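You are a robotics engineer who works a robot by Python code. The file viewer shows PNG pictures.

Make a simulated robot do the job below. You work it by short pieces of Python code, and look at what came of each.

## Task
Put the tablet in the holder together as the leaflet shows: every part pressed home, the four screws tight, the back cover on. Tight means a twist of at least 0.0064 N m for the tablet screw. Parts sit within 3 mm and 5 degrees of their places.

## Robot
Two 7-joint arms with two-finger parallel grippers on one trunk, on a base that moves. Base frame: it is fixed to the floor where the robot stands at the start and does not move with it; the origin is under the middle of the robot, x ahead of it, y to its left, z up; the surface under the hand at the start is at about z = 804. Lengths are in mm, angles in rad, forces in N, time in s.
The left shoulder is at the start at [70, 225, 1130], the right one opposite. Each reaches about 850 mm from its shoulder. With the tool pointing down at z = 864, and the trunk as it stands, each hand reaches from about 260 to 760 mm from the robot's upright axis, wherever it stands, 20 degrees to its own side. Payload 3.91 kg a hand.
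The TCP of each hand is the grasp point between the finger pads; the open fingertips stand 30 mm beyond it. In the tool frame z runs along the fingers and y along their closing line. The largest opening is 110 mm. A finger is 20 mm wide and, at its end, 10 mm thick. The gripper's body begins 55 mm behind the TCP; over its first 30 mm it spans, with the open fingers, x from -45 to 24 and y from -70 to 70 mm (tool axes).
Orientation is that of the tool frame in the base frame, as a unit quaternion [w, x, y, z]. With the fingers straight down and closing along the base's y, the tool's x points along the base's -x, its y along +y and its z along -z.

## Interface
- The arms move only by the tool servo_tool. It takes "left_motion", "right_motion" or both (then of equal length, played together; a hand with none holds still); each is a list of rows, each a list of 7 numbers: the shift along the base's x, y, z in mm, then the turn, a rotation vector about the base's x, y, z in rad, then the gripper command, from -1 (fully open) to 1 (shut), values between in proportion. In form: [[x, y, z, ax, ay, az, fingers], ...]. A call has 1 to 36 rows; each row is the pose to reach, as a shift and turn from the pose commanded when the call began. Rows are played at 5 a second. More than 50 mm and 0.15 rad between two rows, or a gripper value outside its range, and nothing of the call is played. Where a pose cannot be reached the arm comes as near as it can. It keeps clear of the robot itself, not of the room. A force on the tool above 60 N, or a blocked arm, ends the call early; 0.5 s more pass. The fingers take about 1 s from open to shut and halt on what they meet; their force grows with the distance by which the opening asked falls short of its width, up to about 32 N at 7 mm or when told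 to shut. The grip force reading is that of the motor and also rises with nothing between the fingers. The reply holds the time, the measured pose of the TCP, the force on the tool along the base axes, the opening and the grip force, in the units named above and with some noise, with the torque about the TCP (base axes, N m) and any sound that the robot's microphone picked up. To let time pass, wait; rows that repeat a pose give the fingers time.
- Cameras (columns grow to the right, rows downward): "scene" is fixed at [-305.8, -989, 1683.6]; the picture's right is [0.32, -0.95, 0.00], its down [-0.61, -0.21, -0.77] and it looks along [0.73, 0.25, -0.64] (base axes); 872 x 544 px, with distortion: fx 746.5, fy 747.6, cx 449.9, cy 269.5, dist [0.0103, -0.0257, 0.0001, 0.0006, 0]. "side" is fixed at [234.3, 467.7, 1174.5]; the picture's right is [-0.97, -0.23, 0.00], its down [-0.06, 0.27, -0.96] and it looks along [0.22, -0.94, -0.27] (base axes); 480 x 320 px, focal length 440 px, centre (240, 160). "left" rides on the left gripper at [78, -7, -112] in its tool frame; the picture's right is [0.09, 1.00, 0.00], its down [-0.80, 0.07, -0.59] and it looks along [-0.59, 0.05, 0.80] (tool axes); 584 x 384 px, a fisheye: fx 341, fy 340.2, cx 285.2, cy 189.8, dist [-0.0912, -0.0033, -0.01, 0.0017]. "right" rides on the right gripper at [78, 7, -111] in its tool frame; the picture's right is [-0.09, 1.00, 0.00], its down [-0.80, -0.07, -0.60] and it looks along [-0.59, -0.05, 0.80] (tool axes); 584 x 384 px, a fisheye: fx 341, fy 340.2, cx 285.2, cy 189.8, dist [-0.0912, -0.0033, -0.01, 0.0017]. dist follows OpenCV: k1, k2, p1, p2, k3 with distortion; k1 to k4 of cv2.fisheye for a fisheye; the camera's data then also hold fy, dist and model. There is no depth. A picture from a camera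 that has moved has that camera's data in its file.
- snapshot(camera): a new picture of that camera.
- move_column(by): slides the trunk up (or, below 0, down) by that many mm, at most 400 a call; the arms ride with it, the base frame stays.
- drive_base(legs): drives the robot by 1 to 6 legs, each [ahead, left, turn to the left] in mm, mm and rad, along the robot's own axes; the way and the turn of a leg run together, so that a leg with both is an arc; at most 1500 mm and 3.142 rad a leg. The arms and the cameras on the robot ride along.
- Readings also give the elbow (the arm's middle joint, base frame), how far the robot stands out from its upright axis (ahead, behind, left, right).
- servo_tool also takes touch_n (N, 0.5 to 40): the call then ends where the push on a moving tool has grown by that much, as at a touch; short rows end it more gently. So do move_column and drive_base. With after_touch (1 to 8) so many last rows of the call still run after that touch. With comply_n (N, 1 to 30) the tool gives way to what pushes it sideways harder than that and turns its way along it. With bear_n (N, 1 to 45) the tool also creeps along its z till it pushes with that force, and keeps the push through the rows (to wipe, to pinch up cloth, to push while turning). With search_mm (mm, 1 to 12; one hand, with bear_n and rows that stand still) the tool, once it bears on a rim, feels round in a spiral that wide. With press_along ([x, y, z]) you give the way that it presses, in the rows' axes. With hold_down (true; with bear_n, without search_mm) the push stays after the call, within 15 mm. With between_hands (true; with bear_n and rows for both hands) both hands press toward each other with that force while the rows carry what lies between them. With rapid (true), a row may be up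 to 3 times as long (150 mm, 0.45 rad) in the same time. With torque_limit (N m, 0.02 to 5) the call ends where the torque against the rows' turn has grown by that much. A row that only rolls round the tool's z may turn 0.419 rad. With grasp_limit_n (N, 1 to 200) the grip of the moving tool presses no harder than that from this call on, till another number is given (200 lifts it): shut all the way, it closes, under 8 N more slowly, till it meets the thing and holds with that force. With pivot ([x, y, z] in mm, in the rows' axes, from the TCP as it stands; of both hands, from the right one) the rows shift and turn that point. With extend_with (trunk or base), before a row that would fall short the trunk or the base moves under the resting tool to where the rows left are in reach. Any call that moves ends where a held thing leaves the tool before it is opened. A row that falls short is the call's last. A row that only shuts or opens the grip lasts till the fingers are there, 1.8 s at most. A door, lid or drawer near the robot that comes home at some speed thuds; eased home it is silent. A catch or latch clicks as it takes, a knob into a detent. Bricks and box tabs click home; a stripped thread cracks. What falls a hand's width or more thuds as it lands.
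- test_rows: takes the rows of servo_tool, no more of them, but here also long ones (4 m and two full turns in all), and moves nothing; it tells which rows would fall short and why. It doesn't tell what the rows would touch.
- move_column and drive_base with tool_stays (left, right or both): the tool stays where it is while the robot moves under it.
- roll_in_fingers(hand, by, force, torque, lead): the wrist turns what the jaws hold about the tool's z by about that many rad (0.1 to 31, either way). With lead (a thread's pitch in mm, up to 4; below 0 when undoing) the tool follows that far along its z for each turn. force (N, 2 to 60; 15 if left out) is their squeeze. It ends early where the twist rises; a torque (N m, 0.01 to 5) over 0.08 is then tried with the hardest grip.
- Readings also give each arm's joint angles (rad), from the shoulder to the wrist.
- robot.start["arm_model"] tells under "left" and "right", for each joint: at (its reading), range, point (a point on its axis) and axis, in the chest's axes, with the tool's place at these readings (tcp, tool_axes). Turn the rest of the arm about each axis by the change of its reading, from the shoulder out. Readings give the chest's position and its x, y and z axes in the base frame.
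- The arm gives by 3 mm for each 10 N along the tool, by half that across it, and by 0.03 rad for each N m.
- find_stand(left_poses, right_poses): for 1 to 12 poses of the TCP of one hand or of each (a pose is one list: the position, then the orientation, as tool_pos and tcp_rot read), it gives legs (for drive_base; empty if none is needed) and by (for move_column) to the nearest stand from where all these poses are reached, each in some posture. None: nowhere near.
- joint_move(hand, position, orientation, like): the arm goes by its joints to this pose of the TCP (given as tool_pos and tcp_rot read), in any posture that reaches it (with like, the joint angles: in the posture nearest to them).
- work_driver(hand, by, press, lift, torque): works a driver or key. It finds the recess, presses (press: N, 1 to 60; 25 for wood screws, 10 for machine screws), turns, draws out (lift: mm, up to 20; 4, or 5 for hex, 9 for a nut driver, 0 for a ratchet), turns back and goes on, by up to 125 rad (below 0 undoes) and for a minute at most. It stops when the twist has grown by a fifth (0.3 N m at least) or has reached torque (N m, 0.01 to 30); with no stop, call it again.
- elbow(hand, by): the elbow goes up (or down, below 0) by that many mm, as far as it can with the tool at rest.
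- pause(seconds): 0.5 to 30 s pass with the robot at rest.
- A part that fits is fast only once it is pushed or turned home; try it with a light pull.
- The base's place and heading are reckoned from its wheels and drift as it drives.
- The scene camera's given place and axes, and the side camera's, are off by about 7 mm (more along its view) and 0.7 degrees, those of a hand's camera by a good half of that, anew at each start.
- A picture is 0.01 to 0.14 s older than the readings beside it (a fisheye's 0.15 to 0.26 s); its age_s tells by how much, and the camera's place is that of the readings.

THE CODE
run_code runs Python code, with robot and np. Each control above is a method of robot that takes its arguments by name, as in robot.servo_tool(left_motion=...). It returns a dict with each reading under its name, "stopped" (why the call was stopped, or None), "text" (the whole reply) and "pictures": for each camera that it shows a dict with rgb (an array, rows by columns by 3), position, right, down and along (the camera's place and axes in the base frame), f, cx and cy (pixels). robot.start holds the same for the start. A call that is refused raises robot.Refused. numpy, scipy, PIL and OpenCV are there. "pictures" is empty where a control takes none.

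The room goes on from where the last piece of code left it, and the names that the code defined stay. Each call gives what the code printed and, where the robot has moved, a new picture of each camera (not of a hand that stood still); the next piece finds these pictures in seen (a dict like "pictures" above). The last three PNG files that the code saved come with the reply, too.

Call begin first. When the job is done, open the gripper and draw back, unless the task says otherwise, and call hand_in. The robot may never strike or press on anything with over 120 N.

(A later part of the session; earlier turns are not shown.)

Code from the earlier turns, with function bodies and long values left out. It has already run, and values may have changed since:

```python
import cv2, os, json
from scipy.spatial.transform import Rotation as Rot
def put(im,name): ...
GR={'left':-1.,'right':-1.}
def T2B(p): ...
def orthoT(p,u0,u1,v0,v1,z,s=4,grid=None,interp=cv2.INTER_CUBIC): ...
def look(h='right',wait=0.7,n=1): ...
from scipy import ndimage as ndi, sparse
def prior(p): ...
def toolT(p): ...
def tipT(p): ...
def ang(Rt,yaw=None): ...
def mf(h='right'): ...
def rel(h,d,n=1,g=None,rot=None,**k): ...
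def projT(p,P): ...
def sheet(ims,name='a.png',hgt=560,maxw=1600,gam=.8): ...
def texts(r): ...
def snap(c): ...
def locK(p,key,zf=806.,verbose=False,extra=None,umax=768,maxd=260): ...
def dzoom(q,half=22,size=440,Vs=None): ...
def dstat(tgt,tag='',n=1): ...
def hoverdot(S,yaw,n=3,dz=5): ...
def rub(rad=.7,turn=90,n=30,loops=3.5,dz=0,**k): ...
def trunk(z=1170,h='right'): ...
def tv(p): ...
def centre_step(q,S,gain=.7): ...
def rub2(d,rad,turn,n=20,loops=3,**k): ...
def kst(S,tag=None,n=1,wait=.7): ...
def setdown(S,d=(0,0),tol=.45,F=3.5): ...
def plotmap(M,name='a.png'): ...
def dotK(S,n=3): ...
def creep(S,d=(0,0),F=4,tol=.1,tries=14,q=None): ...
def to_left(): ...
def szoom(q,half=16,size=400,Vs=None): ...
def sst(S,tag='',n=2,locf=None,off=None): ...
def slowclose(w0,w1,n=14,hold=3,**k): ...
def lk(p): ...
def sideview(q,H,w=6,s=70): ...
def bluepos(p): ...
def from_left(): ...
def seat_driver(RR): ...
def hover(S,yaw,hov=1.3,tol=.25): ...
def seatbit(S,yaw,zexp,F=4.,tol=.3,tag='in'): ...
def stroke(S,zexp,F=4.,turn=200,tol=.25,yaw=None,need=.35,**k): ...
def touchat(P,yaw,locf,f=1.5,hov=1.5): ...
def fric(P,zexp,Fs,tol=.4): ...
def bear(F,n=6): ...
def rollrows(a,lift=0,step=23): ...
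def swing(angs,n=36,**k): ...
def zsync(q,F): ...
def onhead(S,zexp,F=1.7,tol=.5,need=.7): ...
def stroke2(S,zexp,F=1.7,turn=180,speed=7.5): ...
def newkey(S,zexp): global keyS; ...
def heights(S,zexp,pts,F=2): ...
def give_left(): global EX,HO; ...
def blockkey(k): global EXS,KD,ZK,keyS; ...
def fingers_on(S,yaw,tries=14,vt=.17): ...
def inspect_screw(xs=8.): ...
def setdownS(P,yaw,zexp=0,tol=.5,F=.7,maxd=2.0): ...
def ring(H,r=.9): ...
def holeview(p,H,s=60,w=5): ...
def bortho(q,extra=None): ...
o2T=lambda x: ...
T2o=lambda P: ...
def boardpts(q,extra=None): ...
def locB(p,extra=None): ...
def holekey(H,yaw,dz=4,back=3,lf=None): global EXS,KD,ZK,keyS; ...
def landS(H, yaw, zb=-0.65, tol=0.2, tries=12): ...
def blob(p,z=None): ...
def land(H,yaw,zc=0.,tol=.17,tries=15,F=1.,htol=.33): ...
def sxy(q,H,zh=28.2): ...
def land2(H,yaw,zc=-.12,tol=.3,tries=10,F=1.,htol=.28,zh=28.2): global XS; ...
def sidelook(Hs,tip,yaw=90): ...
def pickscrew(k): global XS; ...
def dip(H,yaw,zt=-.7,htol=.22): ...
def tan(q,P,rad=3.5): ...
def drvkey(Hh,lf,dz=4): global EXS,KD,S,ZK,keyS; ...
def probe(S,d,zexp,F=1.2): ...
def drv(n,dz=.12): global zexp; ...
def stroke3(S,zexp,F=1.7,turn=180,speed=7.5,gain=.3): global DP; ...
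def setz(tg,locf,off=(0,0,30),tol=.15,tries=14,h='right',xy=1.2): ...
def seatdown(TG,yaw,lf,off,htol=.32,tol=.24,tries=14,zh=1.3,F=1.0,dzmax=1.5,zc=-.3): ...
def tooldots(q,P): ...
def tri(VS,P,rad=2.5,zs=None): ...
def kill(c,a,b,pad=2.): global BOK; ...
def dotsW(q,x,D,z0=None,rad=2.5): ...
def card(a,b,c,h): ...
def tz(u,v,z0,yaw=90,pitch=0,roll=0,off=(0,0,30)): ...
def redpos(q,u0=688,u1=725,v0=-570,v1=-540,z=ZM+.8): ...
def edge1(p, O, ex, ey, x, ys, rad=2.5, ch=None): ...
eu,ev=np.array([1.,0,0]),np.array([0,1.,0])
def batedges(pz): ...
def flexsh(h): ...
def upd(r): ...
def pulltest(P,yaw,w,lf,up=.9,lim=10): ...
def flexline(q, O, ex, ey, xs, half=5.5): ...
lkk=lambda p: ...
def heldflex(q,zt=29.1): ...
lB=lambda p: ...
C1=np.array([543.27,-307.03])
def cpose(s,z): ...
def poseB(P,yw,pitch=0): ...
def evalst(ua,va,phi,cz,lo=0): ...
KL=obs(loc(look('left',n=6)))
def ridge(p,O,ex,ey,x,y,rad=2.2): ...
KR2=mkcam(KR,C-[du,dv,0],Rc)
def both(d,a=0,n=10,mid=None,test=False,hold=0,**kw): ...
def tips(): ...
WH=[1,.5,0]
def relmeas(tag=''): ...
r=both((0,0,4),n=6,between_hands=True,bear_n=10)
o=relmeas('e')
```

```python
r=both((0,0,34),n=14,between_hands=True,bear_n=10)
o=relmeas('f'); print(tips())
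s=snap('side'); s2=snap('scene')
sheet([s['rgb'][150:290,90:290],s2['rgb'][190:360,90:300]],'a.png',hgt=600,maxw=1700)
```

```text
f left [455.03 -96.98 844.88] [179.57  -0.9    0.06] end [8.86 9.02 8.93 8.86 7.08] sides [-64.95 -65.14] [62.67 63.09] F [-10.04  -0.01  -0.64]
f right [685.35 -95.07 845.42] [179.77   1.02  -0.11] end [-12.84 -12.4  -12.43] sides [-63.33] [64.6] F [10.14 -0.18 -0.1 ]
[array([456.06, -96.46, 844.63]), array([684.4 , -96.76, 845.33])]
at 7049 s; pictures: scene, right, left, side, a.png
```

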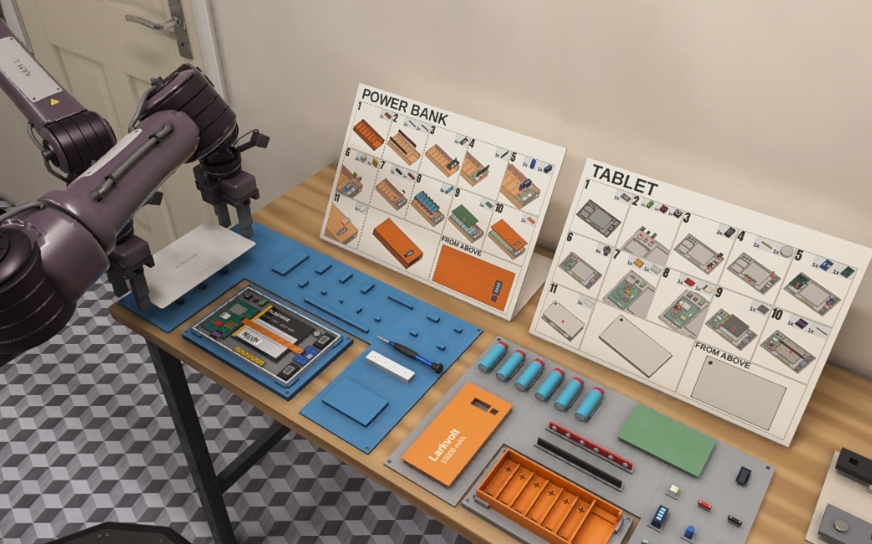

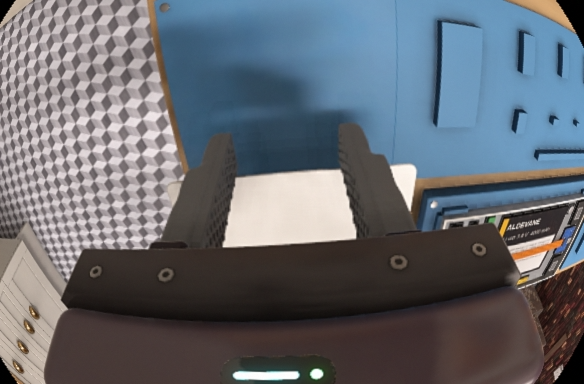

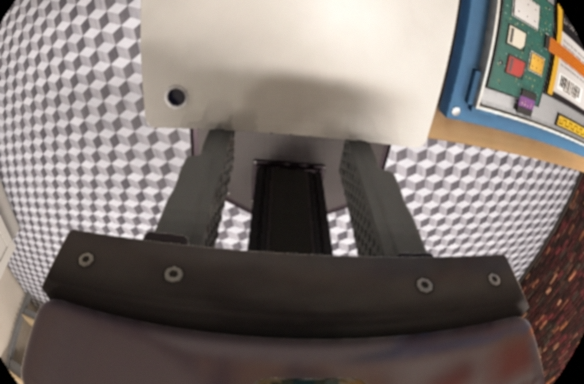

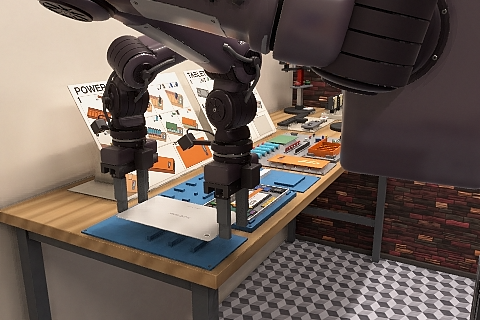

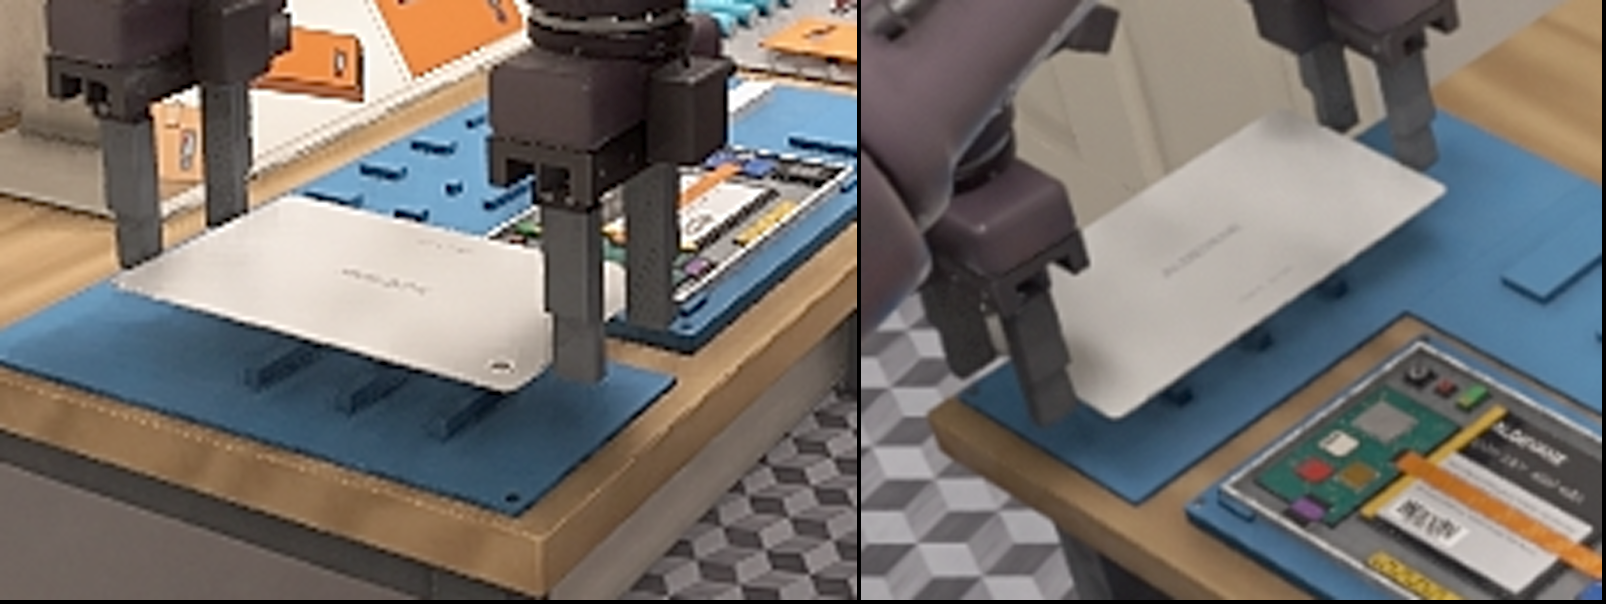

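```python
tl,tr=tips(); mid=(tl+tr)/2
D=np.r_[np.array(C1)[:2]-mid[:2],0]; print(D)
t=both(D,-90,n=30,test=True); print(t[:300])
if 'every row' in t:
    r=both(D/2,-45,n=24,between_hands=True,bear_n=10)
    o=relmeas('g'); print(tips())
```

```text
[ -26.96 -210.42    0.  ]
every row is in reach
g left [ 472.22 -124.63  843.32] [134.8   -0.56   0.52] end [7.93 8.28 8.38 8.56 8.64] sides [-65.2  -65.24] [62.64 62.94] F [-7.89  7.52 -0.42]
g right [ 635.2  -285.63  843.99] [134.68   0.67  -0.4 ] end [-12.38 -12.25 -12.24] sides [-64.46] [64.5] F [ 7.83 -7.88  0.16]
[array([ 471.8 , -125.09,  844.23]), array([ 635.39, -285.55,  843.93])]
at 7056 s; pictures: scene, right, left, side
```

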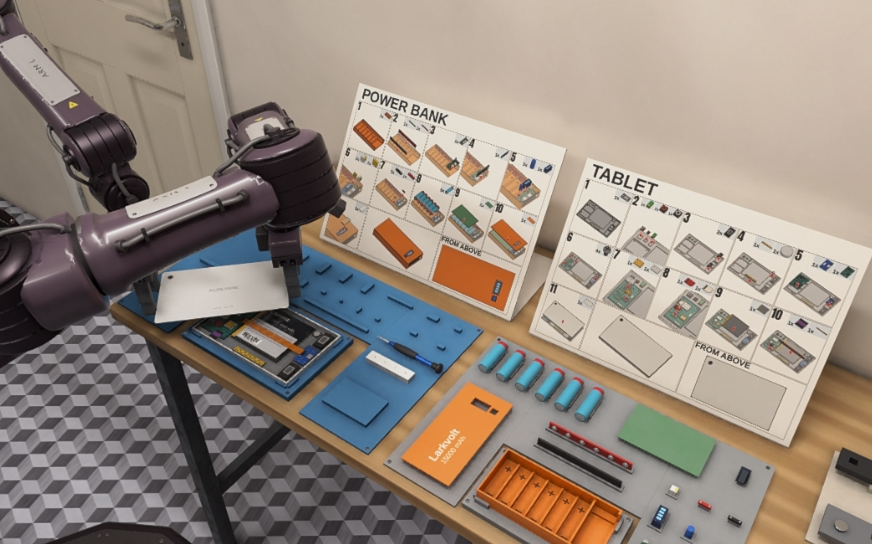

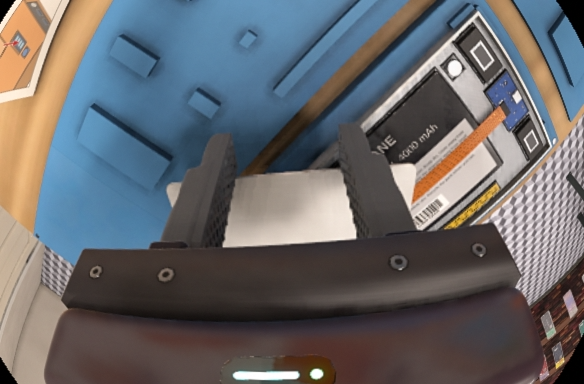

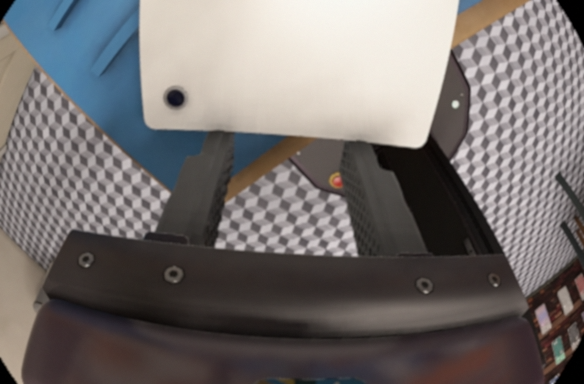

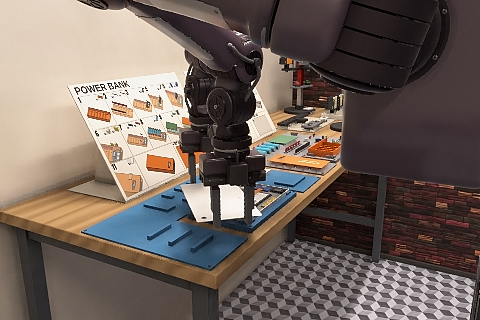

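```python
tl,tr=tips(); mid=(tl+tr)/2
D=np.r_[np.array(C1)[:2]-mid[:2],0]; a=np.degrees(np.arctan2(*(tr-tl)[1::-1])); print(D,a)
t=both(D,-90-a,n=24,test=True); print(t[:300])
if 'every row' in t:
    r=both(D,-90-a,n=24,between_hands=True,bear_n=10)
    o=relmeas('h'); print(tips())
```

```text
[ -10.32 -101.71    0.  ] -44.4463679333312
every row is in reach
h left [ 541.73 -193.25  843.8 ] [89.46 -0.29  0.69] end [7.91 8.3  8.44 8.46 8.99] sides [-65.25 -65.27] [62.37 62.69] F [-0.43 10.07 -0.09]
h right [ 540.99 -423.74  843.83] [89.25  0.02 -0.82] end [-12.42 -12.49 -12.34] sides [-64.78] [64.44] F [ 0.35 -9.93 -0.19]
[array([ 541.58, -193.07,  844.43]), array([ 539.58, -423.46,  844.43])]
at 7063 s; pictures: scene, right, left, side
```

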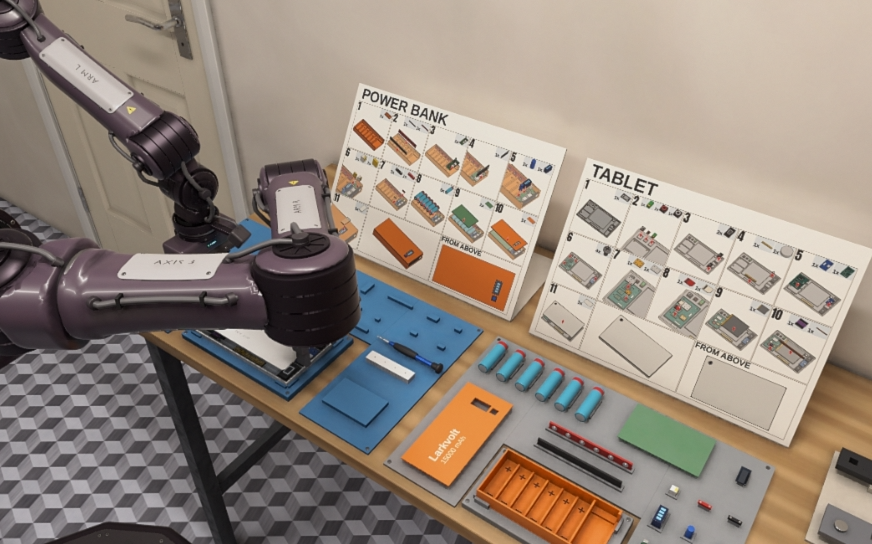

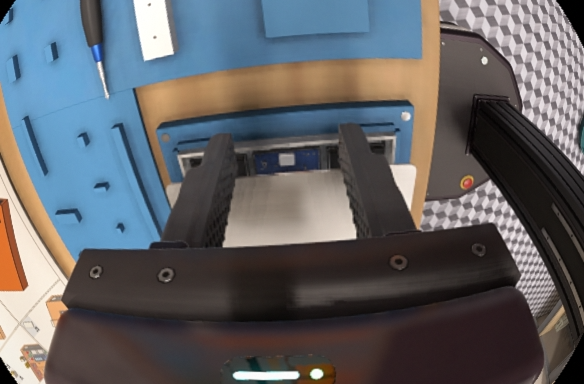

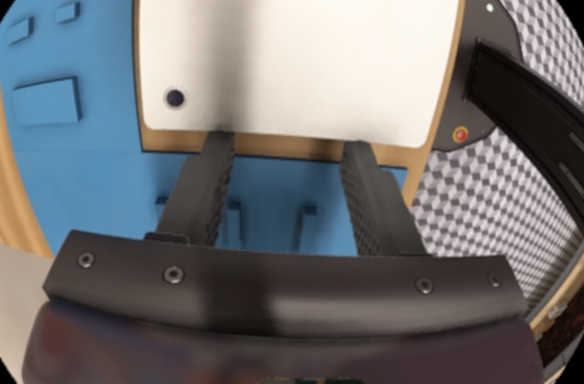

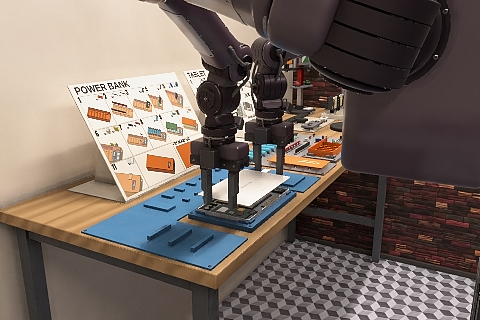

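```python
r=both((1.5,1.0,-19),0.5,n=10,between_hands=True,bear_n=10)
o=relmeas('i'); print(tips())
sheet([KL['rgb'],o['left'][0]['rgb'],KR2['rgb'],o['right'][0]['rgb']],'a.png',hgt=520)
```

```text
i left [ 541.25 -193.06  824.44] [89.8  -0.36  0.71] end [7.65 8.23 8.36 8.53 9.05] sides [-65.26 -65.29] [62.29 62.45] F [ 0.42  9.9  -0.6 ]
i right [ 543.41 -422.44  824.17] [89.74 -0.03 -0.71] end [-12.42 -12.04 -12.29] sides [-64.81] [64.5] F [ 0.03 -9.69 -0.36]
[array([ 542.11, -192.47,  824.63]), array([ 542.82, -423.45,  823.13])]
at 7067 s; pictures: scene, right, left, side, a.png
```

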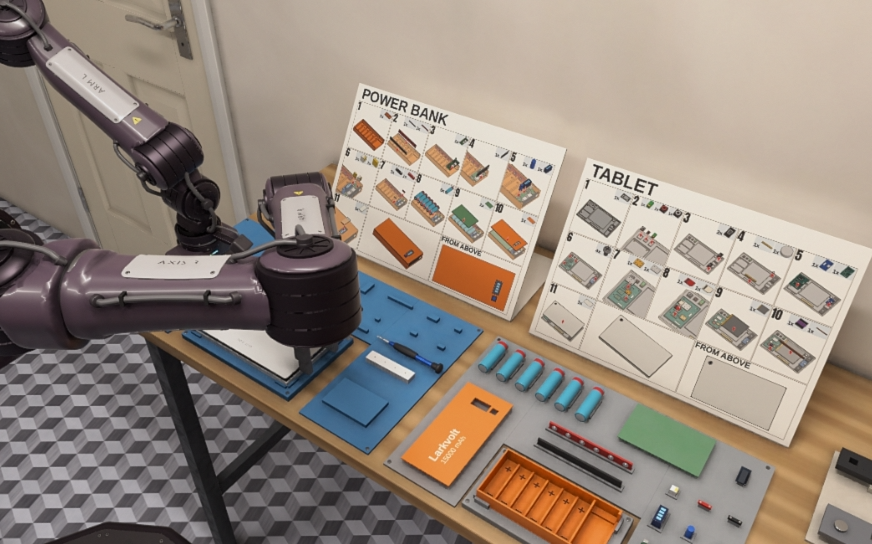

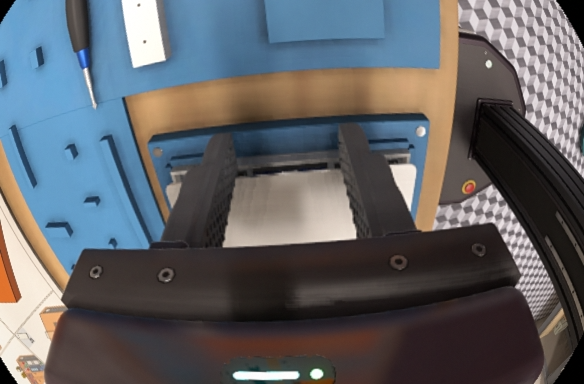

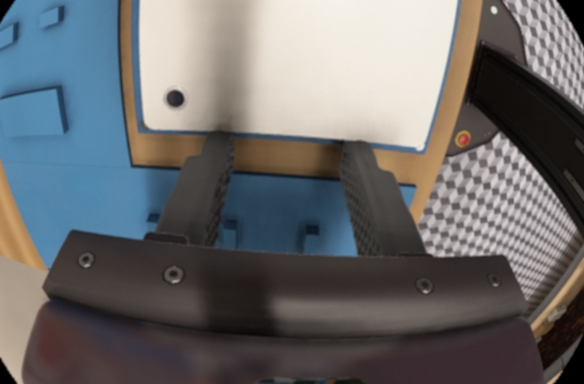

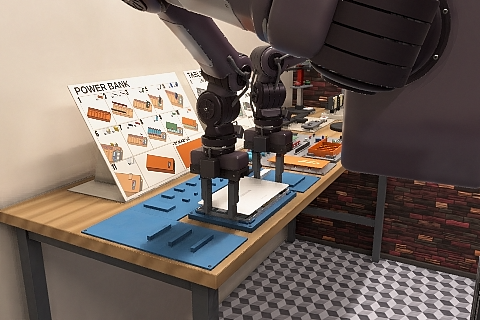

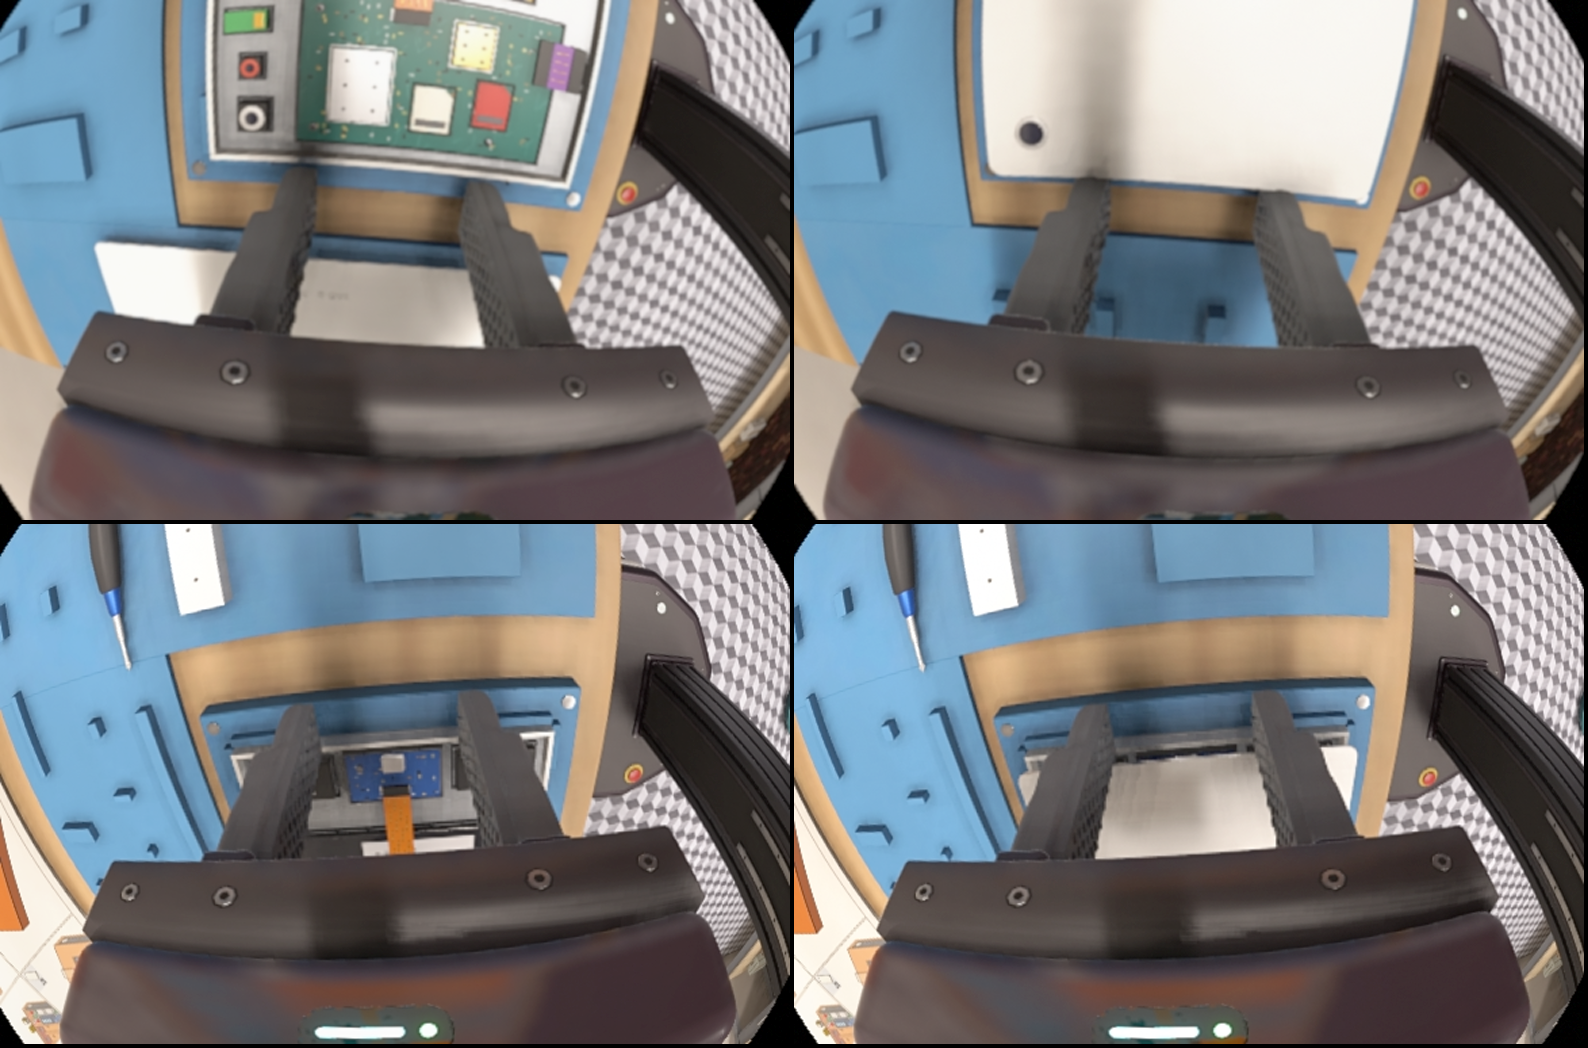

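```python
ML=np.full((384,584),255,np.uint8); cv2.fillPoly(ML,[np.array([[131,0],[468,0],[428,158],[133,138]])],0); ML[172:,60:430]=0
MR=np.full((384,584),255,np.uint8); cv2.fillPoly(MR,[np.array([[160,165],[420,145],[420,260],[160,260]])],0)
def covm(tag='',n=4,show=False):
    out={}
    for h,key,M,sg in (('left',KL,ML,1),('right',KR2,MR,-1)):
        p=look(h,n=n); q=locK(p,key,zf=809.,extra=M); t,R=toolT(q); zt=22.6; Oq=t+R@[0,0,zt]
        e=edge1(q,Oq,R[:,0],R[:,1],sg*10.4,[-15,0,15] if sg<0 else [-50,-15,0,15,45],rad=3,ch=WH)
        s=[edge1(q,Oq,R[:,1],R[:,0],k*62.5,[sg*17.] if sg<0 else [25,50],rad=2.5,ch=WH) for k in (-1,1)]
        c=Oq+R[:,0]*np.nanmean(e)+R[:,1]*(np.nanmean(s[0])+np.nanmean(s[1]))/2
        print(tag,h,'tips',tipT(q),'prior',tipT(prior(p)),ang(R),q['n'],round(q['rms'],2),'\n   end',e,s[0],s[1],'edge mid',c,'err',c[:2]-[C1[0],C1[1]+sg*105],'F',mf(h)); out[h]=(q,c)
    return out
o=covm('j')
```

```text
j left tips [ 542.68 -191.64  825.13] prior [ 541.24 -193.08  824.43] [89.44 -0.36  0.72] 18 0.45 
   end [ 9.29  9.85  9.98 10.15 10.64] [-64.5  -64.57] [60.62 60.69] edge mid [ 544.57 -201.74  832.39] err [1.3  0.29] F [ 0.02  9.79 -0.23]
j right tips [ 543.48 -422.58  823.48] prior [ 543.41 -422.43  824.17] [89.75  0.03 -0.67] 26 0.09 
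   end [-10.3   -9.94 -10.19] [-63.09] [63.09] edge mid [ 543.52 -412.35  830.76] err [ 0.25 -0.32] F [-0.23 -9.98 -0.35]
at 7068 s; pictures: scene, side
```

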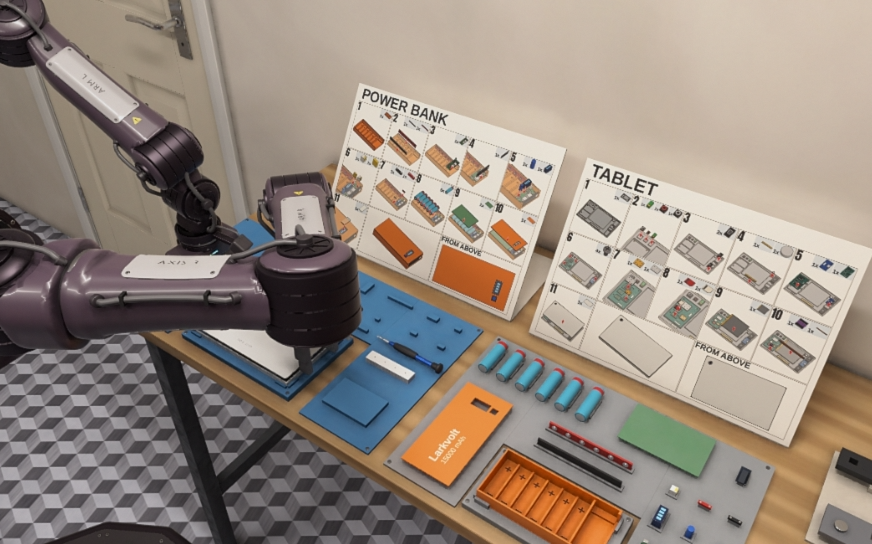

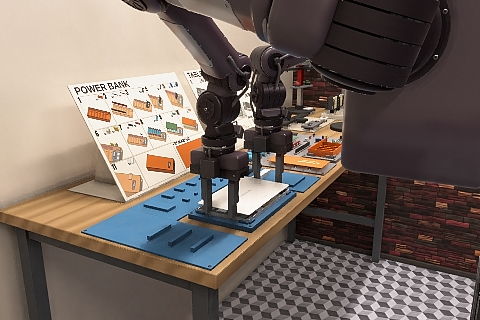

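```python
print(WH)
q=o['left'][0]
a=orthoT(KL,813.,(450,660),(-300,-140),4) if False else None
```

```text
[1, 0.5, 0]
(p, u0, u1, v0, v1, z, s=4, grid=None, interp=2)
at 7068 s; pictures: none, as the robot has not moved
```

```python
q=o['left'][0]
A=orthoT(KL,445,660,-290,-150,813.,4,grid=10); B=orthoT(q,445,660,-290,-150,813.,4,grid=10)
put(np.hstack([A,B]),'a.png')
for nm,p in (('key',KL),('now',q)):
    O=np.array([0,0,813.])
    print(nm,'far edge',edge1(p,O,eu,ev,C1[0]+77.5,[-200,-220,-240,-260],rad=4),'near',edge1(p,O,eu,ev,C1[0]-77.5,[-200,-220,-240,-260],rad=4),'end',edge1(p,O,ev,eu,C1[1]+120,[480,500,543,590,605],rad=4))
```

```text
key far edge [619.24 619.14 619.04 619.09] near [468.17 468.18 468.18 468.17] end [-189.41 -189.59 -189.53 -189.68 -189.58]
now far edge [619.64 619.44 619.25 619.15] near [468.97 468.87 468.73 468.56] end [-188.23 -190.77 -190.76 -189.3  -190.74]
at 7068 s; pictures: a.png
```

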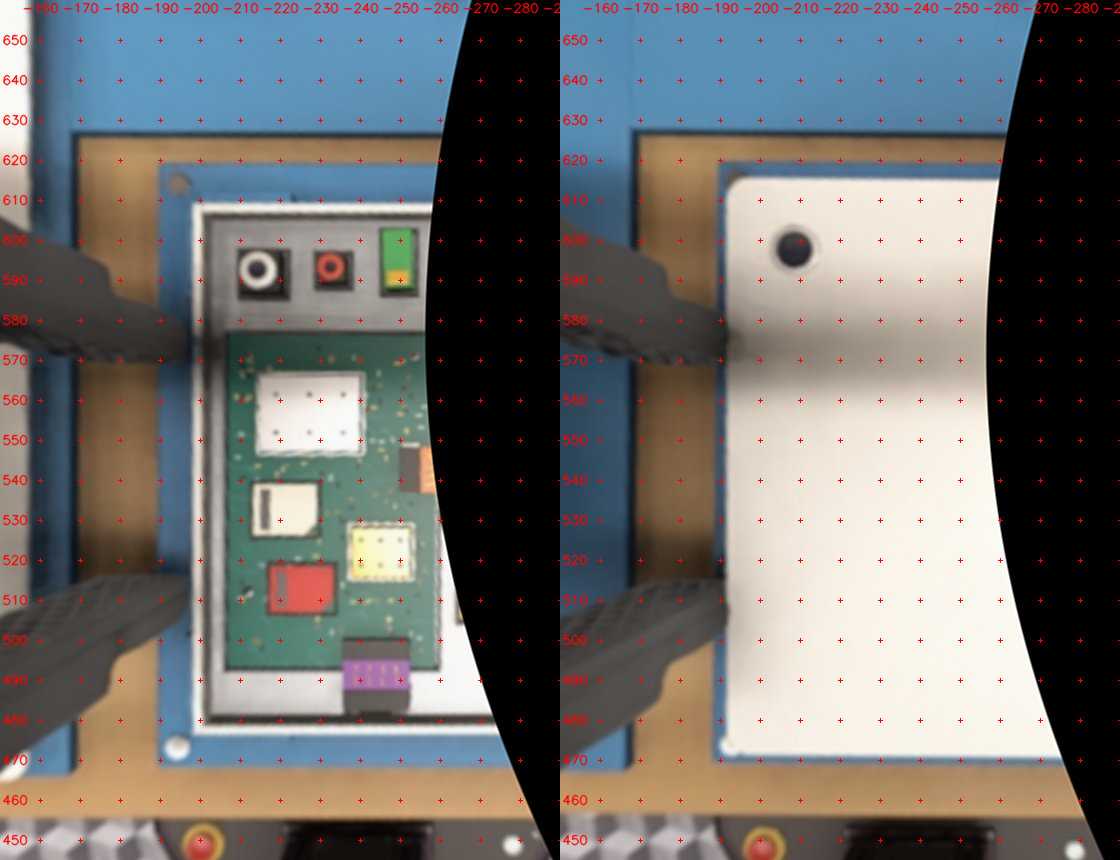

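```python
r=both((-0.5,0,-3),0.15,n=5,between_hands=True,bear_n=10)
o=covm('k')
if max(mf('left')[2],mf('right')[2])<1.2:
    r=both((0,0,-2.5),0,n=5,between_hands=True,bear_n=10)
    o=covm('l')
sheet([o['left'][0]['rgb'],o['right'][0]['rgb']],'a.png',hgt=520)
```

```text
k left tips [ 542.89 -190.84  823.3 ] prior [ 541.16 -192.8   822.65] [89.46 -0.55  1.65] 18 0.36 
   end [ 9.58  9.96 10.02 10.15 10.5 ] [-64.41 -64.5 ] [60.79 61.03] edge mid [ 544.64 -201.11  830.39] err [1.37 0.92] F [-0.18  9.87 -0.11]
k right tips [ 543.22 -422.54  820.65] prior [ 543.46 -422.02  821.06] [89.79  0.02 -0.66] 26 0.1 
   end [-11.58 -10.42 -10.23] [-63.09] [63.11] edge mid [ 543.24 -411.71  827.93] err [-0.03  0.32] F [ 0.36 -8.98 -0.54]
l left tips [ 543.24 -191.05  822.44] prior [ 541.06 -192.71  821.05] [89.43 -0.76  1.85] 19 0.15 
   end [ 9.56  9.94 10.03 10.15 10.51] [-64.38 -64.45] [60.73 60.83] edge mid [ 545.05 -201.34  829.48] err [1.78 0.69] F [-0.39  9.87  2.82]
l right tips [ 543.08 -422.56  818.78] prior [ 543.   -422.68  820.31] [89.71  0.09 -0.78] 26 0.09 
   end [-11.68 -10.52 -10.33] [-63.11] [63.11] edge mid [ 543.11 -411.62  826.03] err [-0.16  0.41] F [  0.66 -10.19   0.06]
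at 7074 s; pictures: scene, right, left, side, a.png
```

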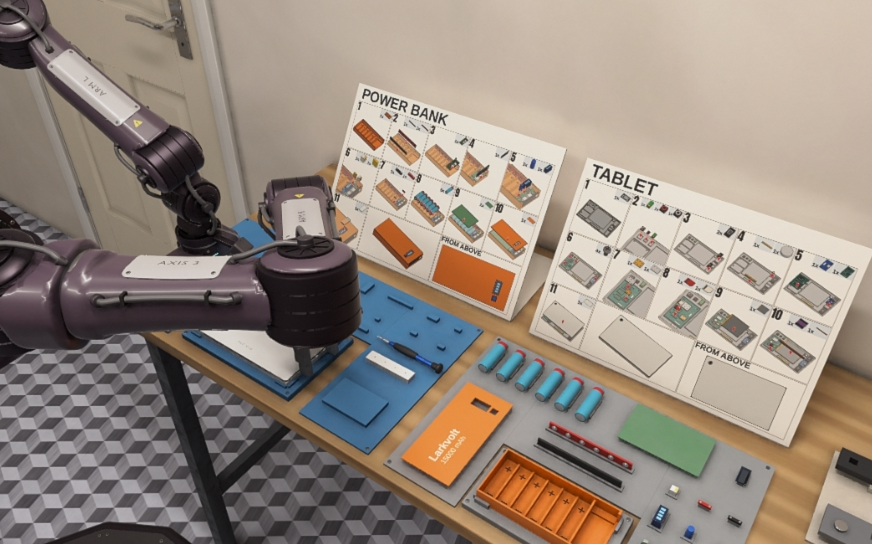

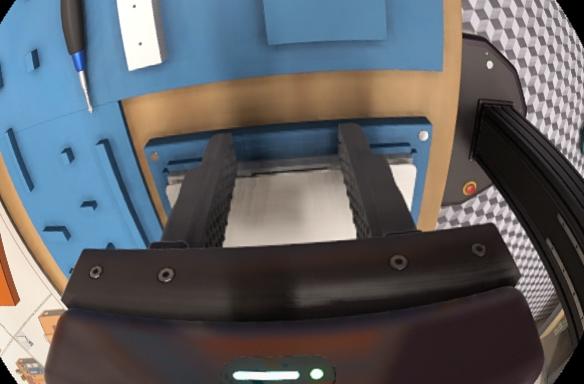

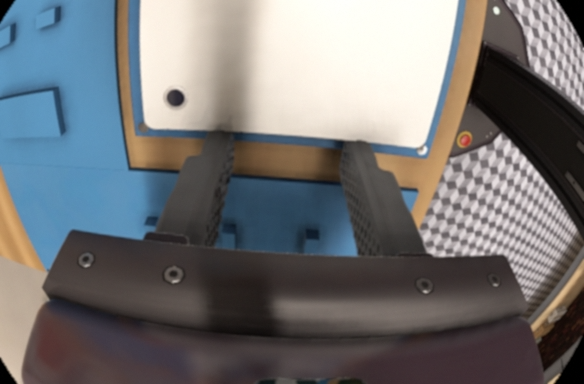

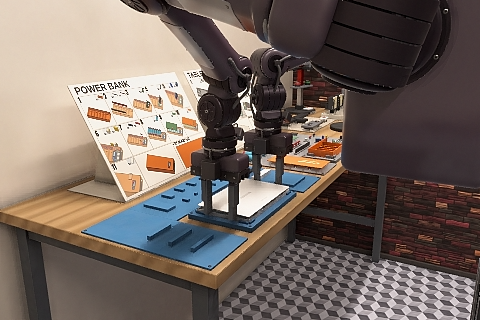

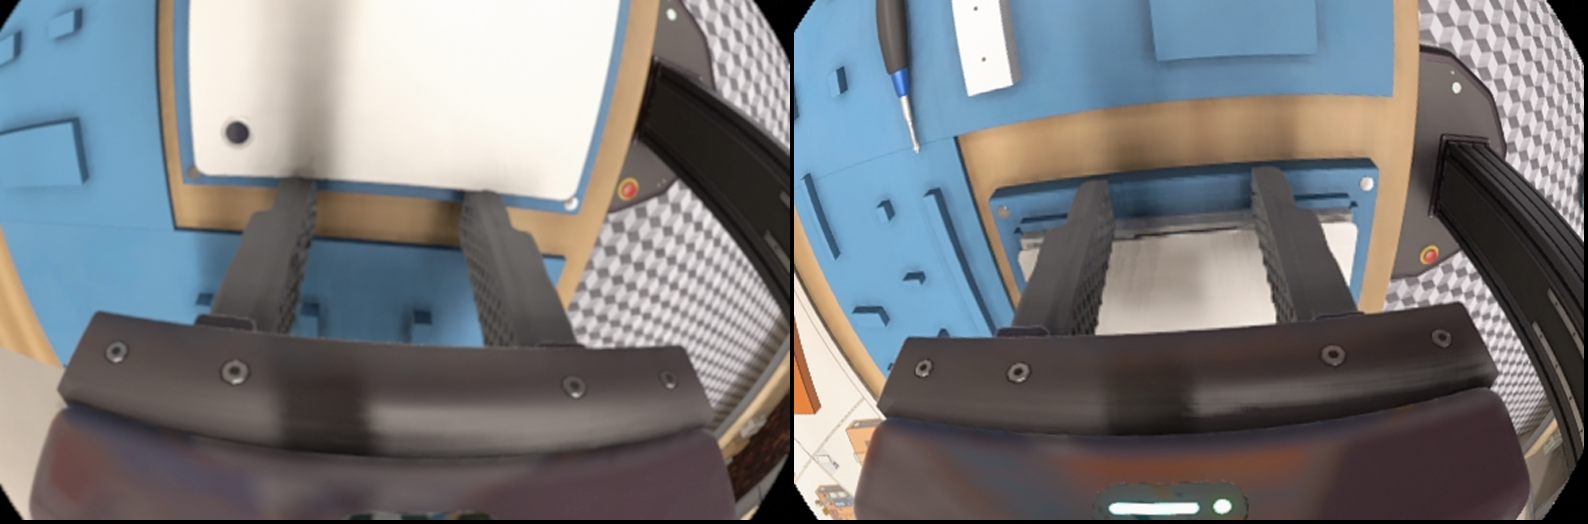

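```python
r=both((0,0,3.5),0,n=5,between_hands=True,bear_n=10)
def tilt2(deg,n=8,test=False,**kw):
    rows={}
    for h,sg in (('left',1),('right',-1)):
        rr=np.array([0,-sg*10.4,-22.6]); rows[h]=[]
        for s in np.arange(1,n+1)/n:
            w=np.array([np.radians(deg)*sg*s,0,0]); d=rr-Rot.from_rotvec(w).apply(rr)
            rows[h].append([float(x) for x in np.r_[T2B(d),T2B(w),GR[h]]])
    if test: return robot.test_rows(left_motion=rows['left'],right_motion=rows['right'])['text']
    r=upd(robot.servo_tool(left_motion=rows['left'],right_motion=rows['right'],**kw))
    if r['stopped'] or texts(r): print('  tilt:',r['stopped'],texts(r))
    return r
t=tilt2(5,test=True); print(t[:300])
if 'every row' in t:
    r=tilt2(5,between_hands=True,bear_n=10)
pl=prior(look('left',n=4)); pr=prior(look('right',n=4))
for q in (pl,pr): print(tipT(q),ang(toolT(q)[1]),mf(q['hand']))
sheet([pl['rgb'],pr['rgb']],'a.png',hgt=520)
```

```text
every row is in reach
[ 541.51 -192.9   823.82] [90.02 -0.31  5.61] [-0.1   8.55 -0.24]
[ 544.17 -423.21  823.18] [89.72  0.01 -5.66] [ 0.08 -8.59 -0.24]
at 7078 s; pictures: scene, right, left, side, a.png
```

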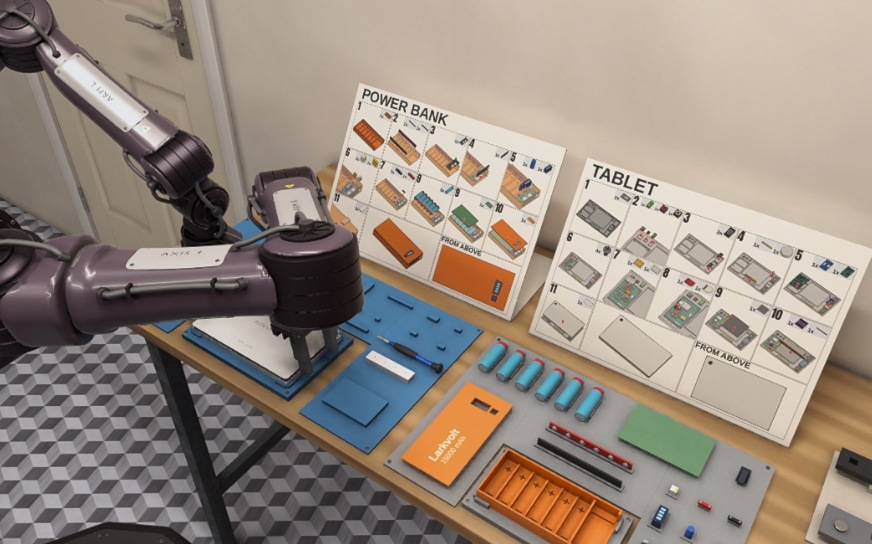

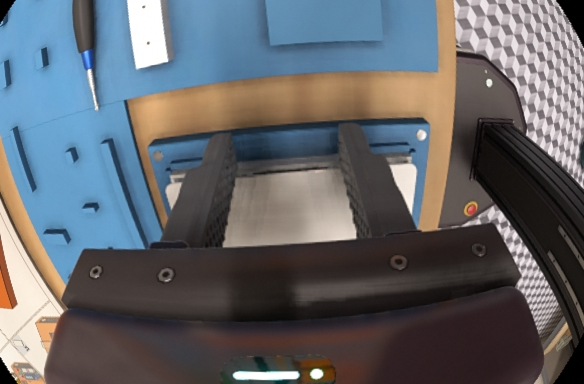

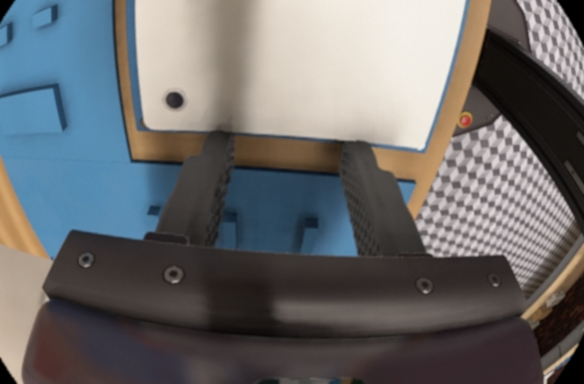

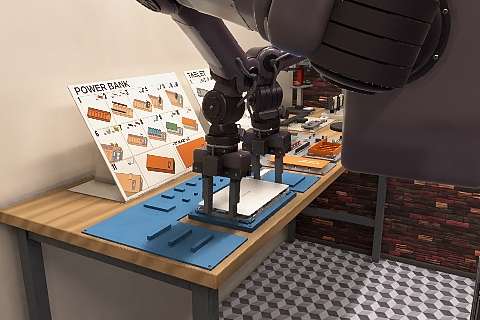

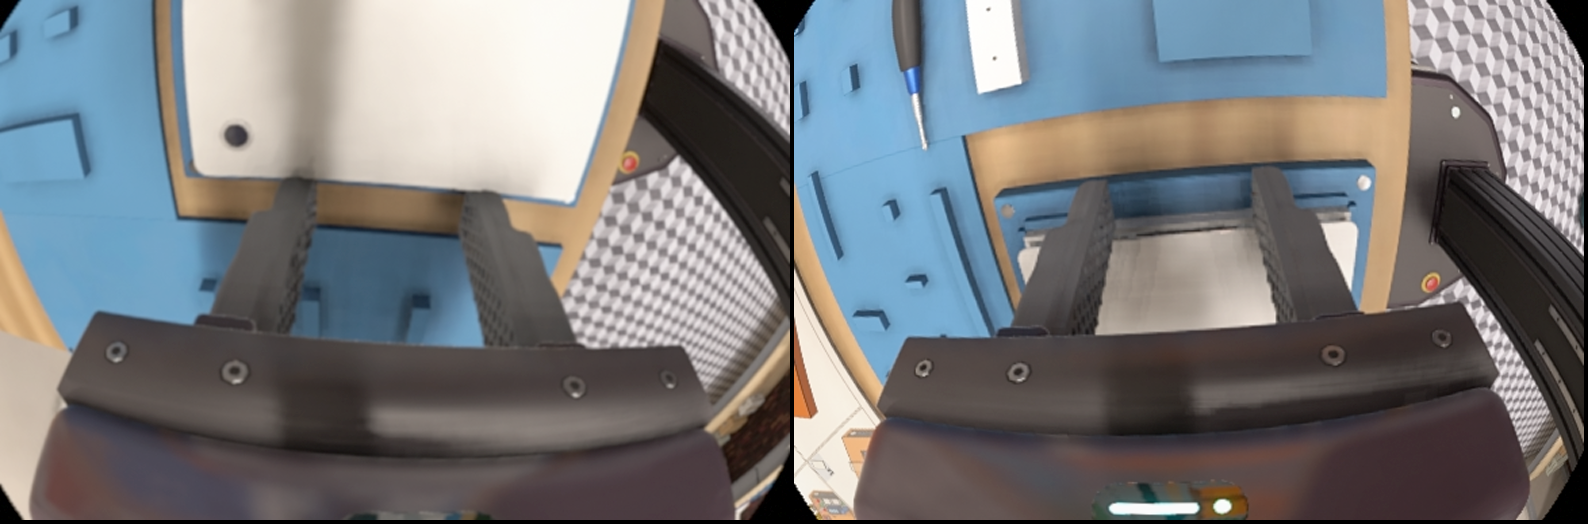

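```python
def sedge(p,O,ex,ey,x,ys,rad=2.5,ch=(1,0,-1),sg=1):
    out=[]
    for y in ys:
        xs=x+np.arange(-rad,rad+.01,.1); P=O+xs[:,None,None]*ex+(y+np.linspace(-3,3,13))[None,:,None]*ey
        uv=projT(p,P).astype(np.float32); im=cv2.remap(p['rgb'].astype(np.float32),uv[...,0],uv[...,1],cv2.INTER_CUBIC).mean(1)
        g=np.clip(sg*np.gradient(ndi.gaussian_filter1d(im@np.array(ch,float),2,mode='nearest')),0,None)
        k=g.argmax(); w=np.clip(g-.5*g[k],0,None)*(np.abs(np.arange(len(g))-k)<10); out.append(float(w@xs/max(w.sum(),1e-9)))
    return np.array(out)
def leftrefs(p):
    Oh=np.array([0,0,813.]); Om=np.array([0,0,806.])
    return dict(far=sedge(p,Oh,eu,ev,619.1,[-205,-225,-245],3,(0,0,1),-1),near=sedge(p,Oh,eu,ev,468.2,[-205,-225,-245],3,(0,0,1),1) if False else sedge(p,Oh,eu,ev,468.2,[-205,-225,-245],3,(1,0,-1),-1),
      mat=sedge(p,Om,eu,ev,630.5,[-185,-205,-225,-245],3,(0,0,1),1),matv=sedge(p,Om,ev,eu,-166,[535,550,600,615],3,(0,0,1),1),end=sedge(p,Oh,ev,eu,-189.5,[490,535,550,595],3,(1,0,-1),1))
RK=leftrefs(KL); print(RK)
def covm2(tag='',n=4):
    out={}
    p=look('left',n=n); q=prior(p); ref=leftrefs(q); d={k:ref[k]-RK[k] for k in ref}
    du=np.mean([d['far'][:2].mean(),d['near'][:2].mean()]); dv=np.median(np.r_[d['matv'],d['end']])
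    t,R=toolT(q); zc=(t+R@[10.4,0,22.6])[2]; O=np.array([0,0,zc])
    f=sedge(q,O,eu,ev,C1[0]+62.5,[-215,-230,-245],4,WH,-1); nn=sedge(q,O,eu,ev,C1[0]-62.5,[-215,-230,-245],4,WH,1); e=sedge(q,O,ev,eu,C1[1]+105,[495,535,550,590],3,WH,-1)
    print(tag,'L',tipT(q),{k:np.round(v,2).tolist() for k,v in d.items()},'\n   zc',round(zc,2),'w',f-nn,'u err',(f+nn)/2-C1[0]-du,'v err',e-C1[1]-105-dv,'F',mf('left')); out['left']=q
    p=look('right',n=n); q=locK(p,KR2,zf=809.,extra=MR); t,R=toolT(q); zc=(t+R@[-10.4,0,22.4])[2]; O=np.array([0,0,zc])
    f=sedge(q,O,eu,ev,C1[0]+62.5,[C1[1]-98.5],3,WH,-1); nn=sedge(q,O,eu,ev,C1[0]-62.5,[C1[1]-98.5],3,WH,1); e=sedge(q,O,ev,eu,C1[1]-105,[528,543,558],2,WH,1)
    print('  R',tipT(q),tipT(prior(p)),q['n'],round(q['rms'],2),'zc',round(zc,2),'w',f-nn,'u err',(f+nn)/2-C1[0],'v err',e-C1[1]+105,'F',mf('right')); out['right']=q
    return out
o=covm2('m')
```

```text
{'far': array([618.85, 618.82, 618.72]), 'near': array([468.18, 468.19, 468.17]), 'mat': array([630.71, 630.64, 630.55, 630.46]), 'matv': array([-163.35, -163.36, -163.47, -163.38]), 'end': array([-189.45, -189.52, -189.5 , -189.62])}
m L [ 541.46 -192.98  823.78] {'far': [-0.85, -0.73, -0.59], 'near': [0.27, 0.22, 0.19], 'mat': [-0.77, -0.8, -0.78, -0.76], 'matv': [-1.02, -1.05, -1.27, -1.26], 'end': [-1.12, -1.02, -0.95, -0.78]} 
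   zc 830.13 w [125.11 125.09 125.06] u err [0.35 0.3  0.29] v err [-0.74 -0.41 -0.28  0.05] F [-0.27  8.38 -0.4 ]
  R [ 543.53 -423.26  822.81] [ 544.17 -423.25  823.18] 24 0.23 zc 829.36 w [125.95] u err [0.27] v err [-0.42 -0.35 -0.23] F [-0.01 -8.92 -0.24]
at 7080 s; pictures: scene, side
```

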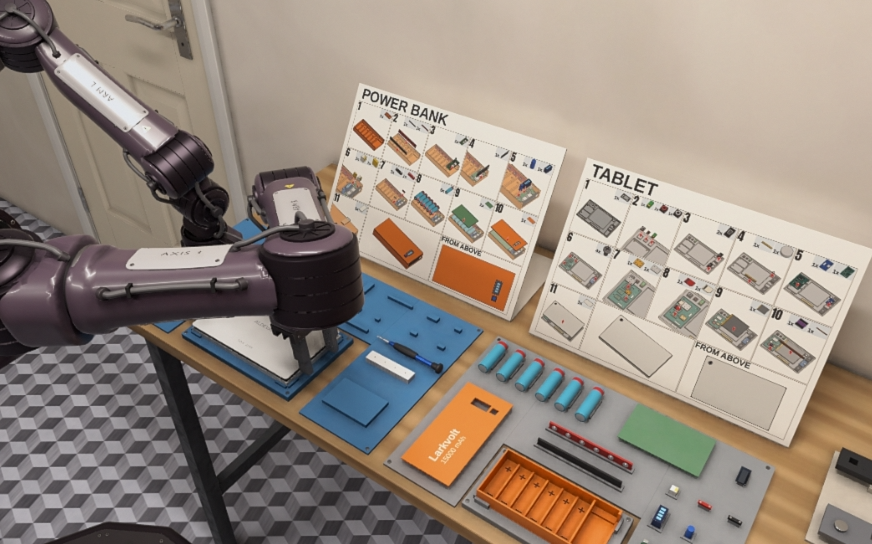

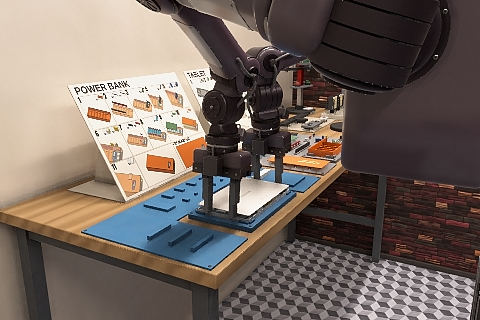

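```python
for i in range(3):
    r=upd(robot.move_column(by=-2.0)); upd(robot.pause(seconds=.6))
    print(i,r['stopped'],texts(r),tips(),mf('left'),mf('right'))
    if max(mf('left')[2],mf('right')[2])>1.5: break
o=covm2('n')
sheet([o['left']['rgb'],o['right']['rgb']],'a.png',hgt=520)
```

```text
0 None [] [array([ 541.58, -191.98,  821.97]), array([ 542.99, -423.02,  820.67])] [-0.14  8.33 -0.3 ] [ 0.19 -8.57 -0.38]
1 None [] [array([ 541.69, -191.07,  821.37]), array([ 542.72, -421.33,  818.88])] [-1.21  9.66  4.82] [ 0.17 -8.77 -0.32]
n L [ 540.86 -191.79  822.17] {'far': [-1.52, -1.29, -1.17], 'near': [-0.88, -0.9, -0.89], 'mat': [-1.42, -1.39, -1.33, -1.27], 'matv': [-0.07, -0.14, 0.04, -0.06], 'end': [-0.04, 0.15, 0.22, 0.38]} 
   zc 828.5 w [124.99 124.85 124.73] u err [0.71 0.72 0.73] v err [-0.74 -0.25 -0.08  0.43] F [-1.53  9.81  4.96]
  R [ 543.72 -422.97  819.24] [ 542.78 -422.13  818.71] 24 0.18 zc 825.77 w [125.95] u err [0.54] v err [0.03 0.3  0.9 ] F [ 0.09 -9.06 -0.22]
at 7084 s; pictures: scene, right, side, a.png
```

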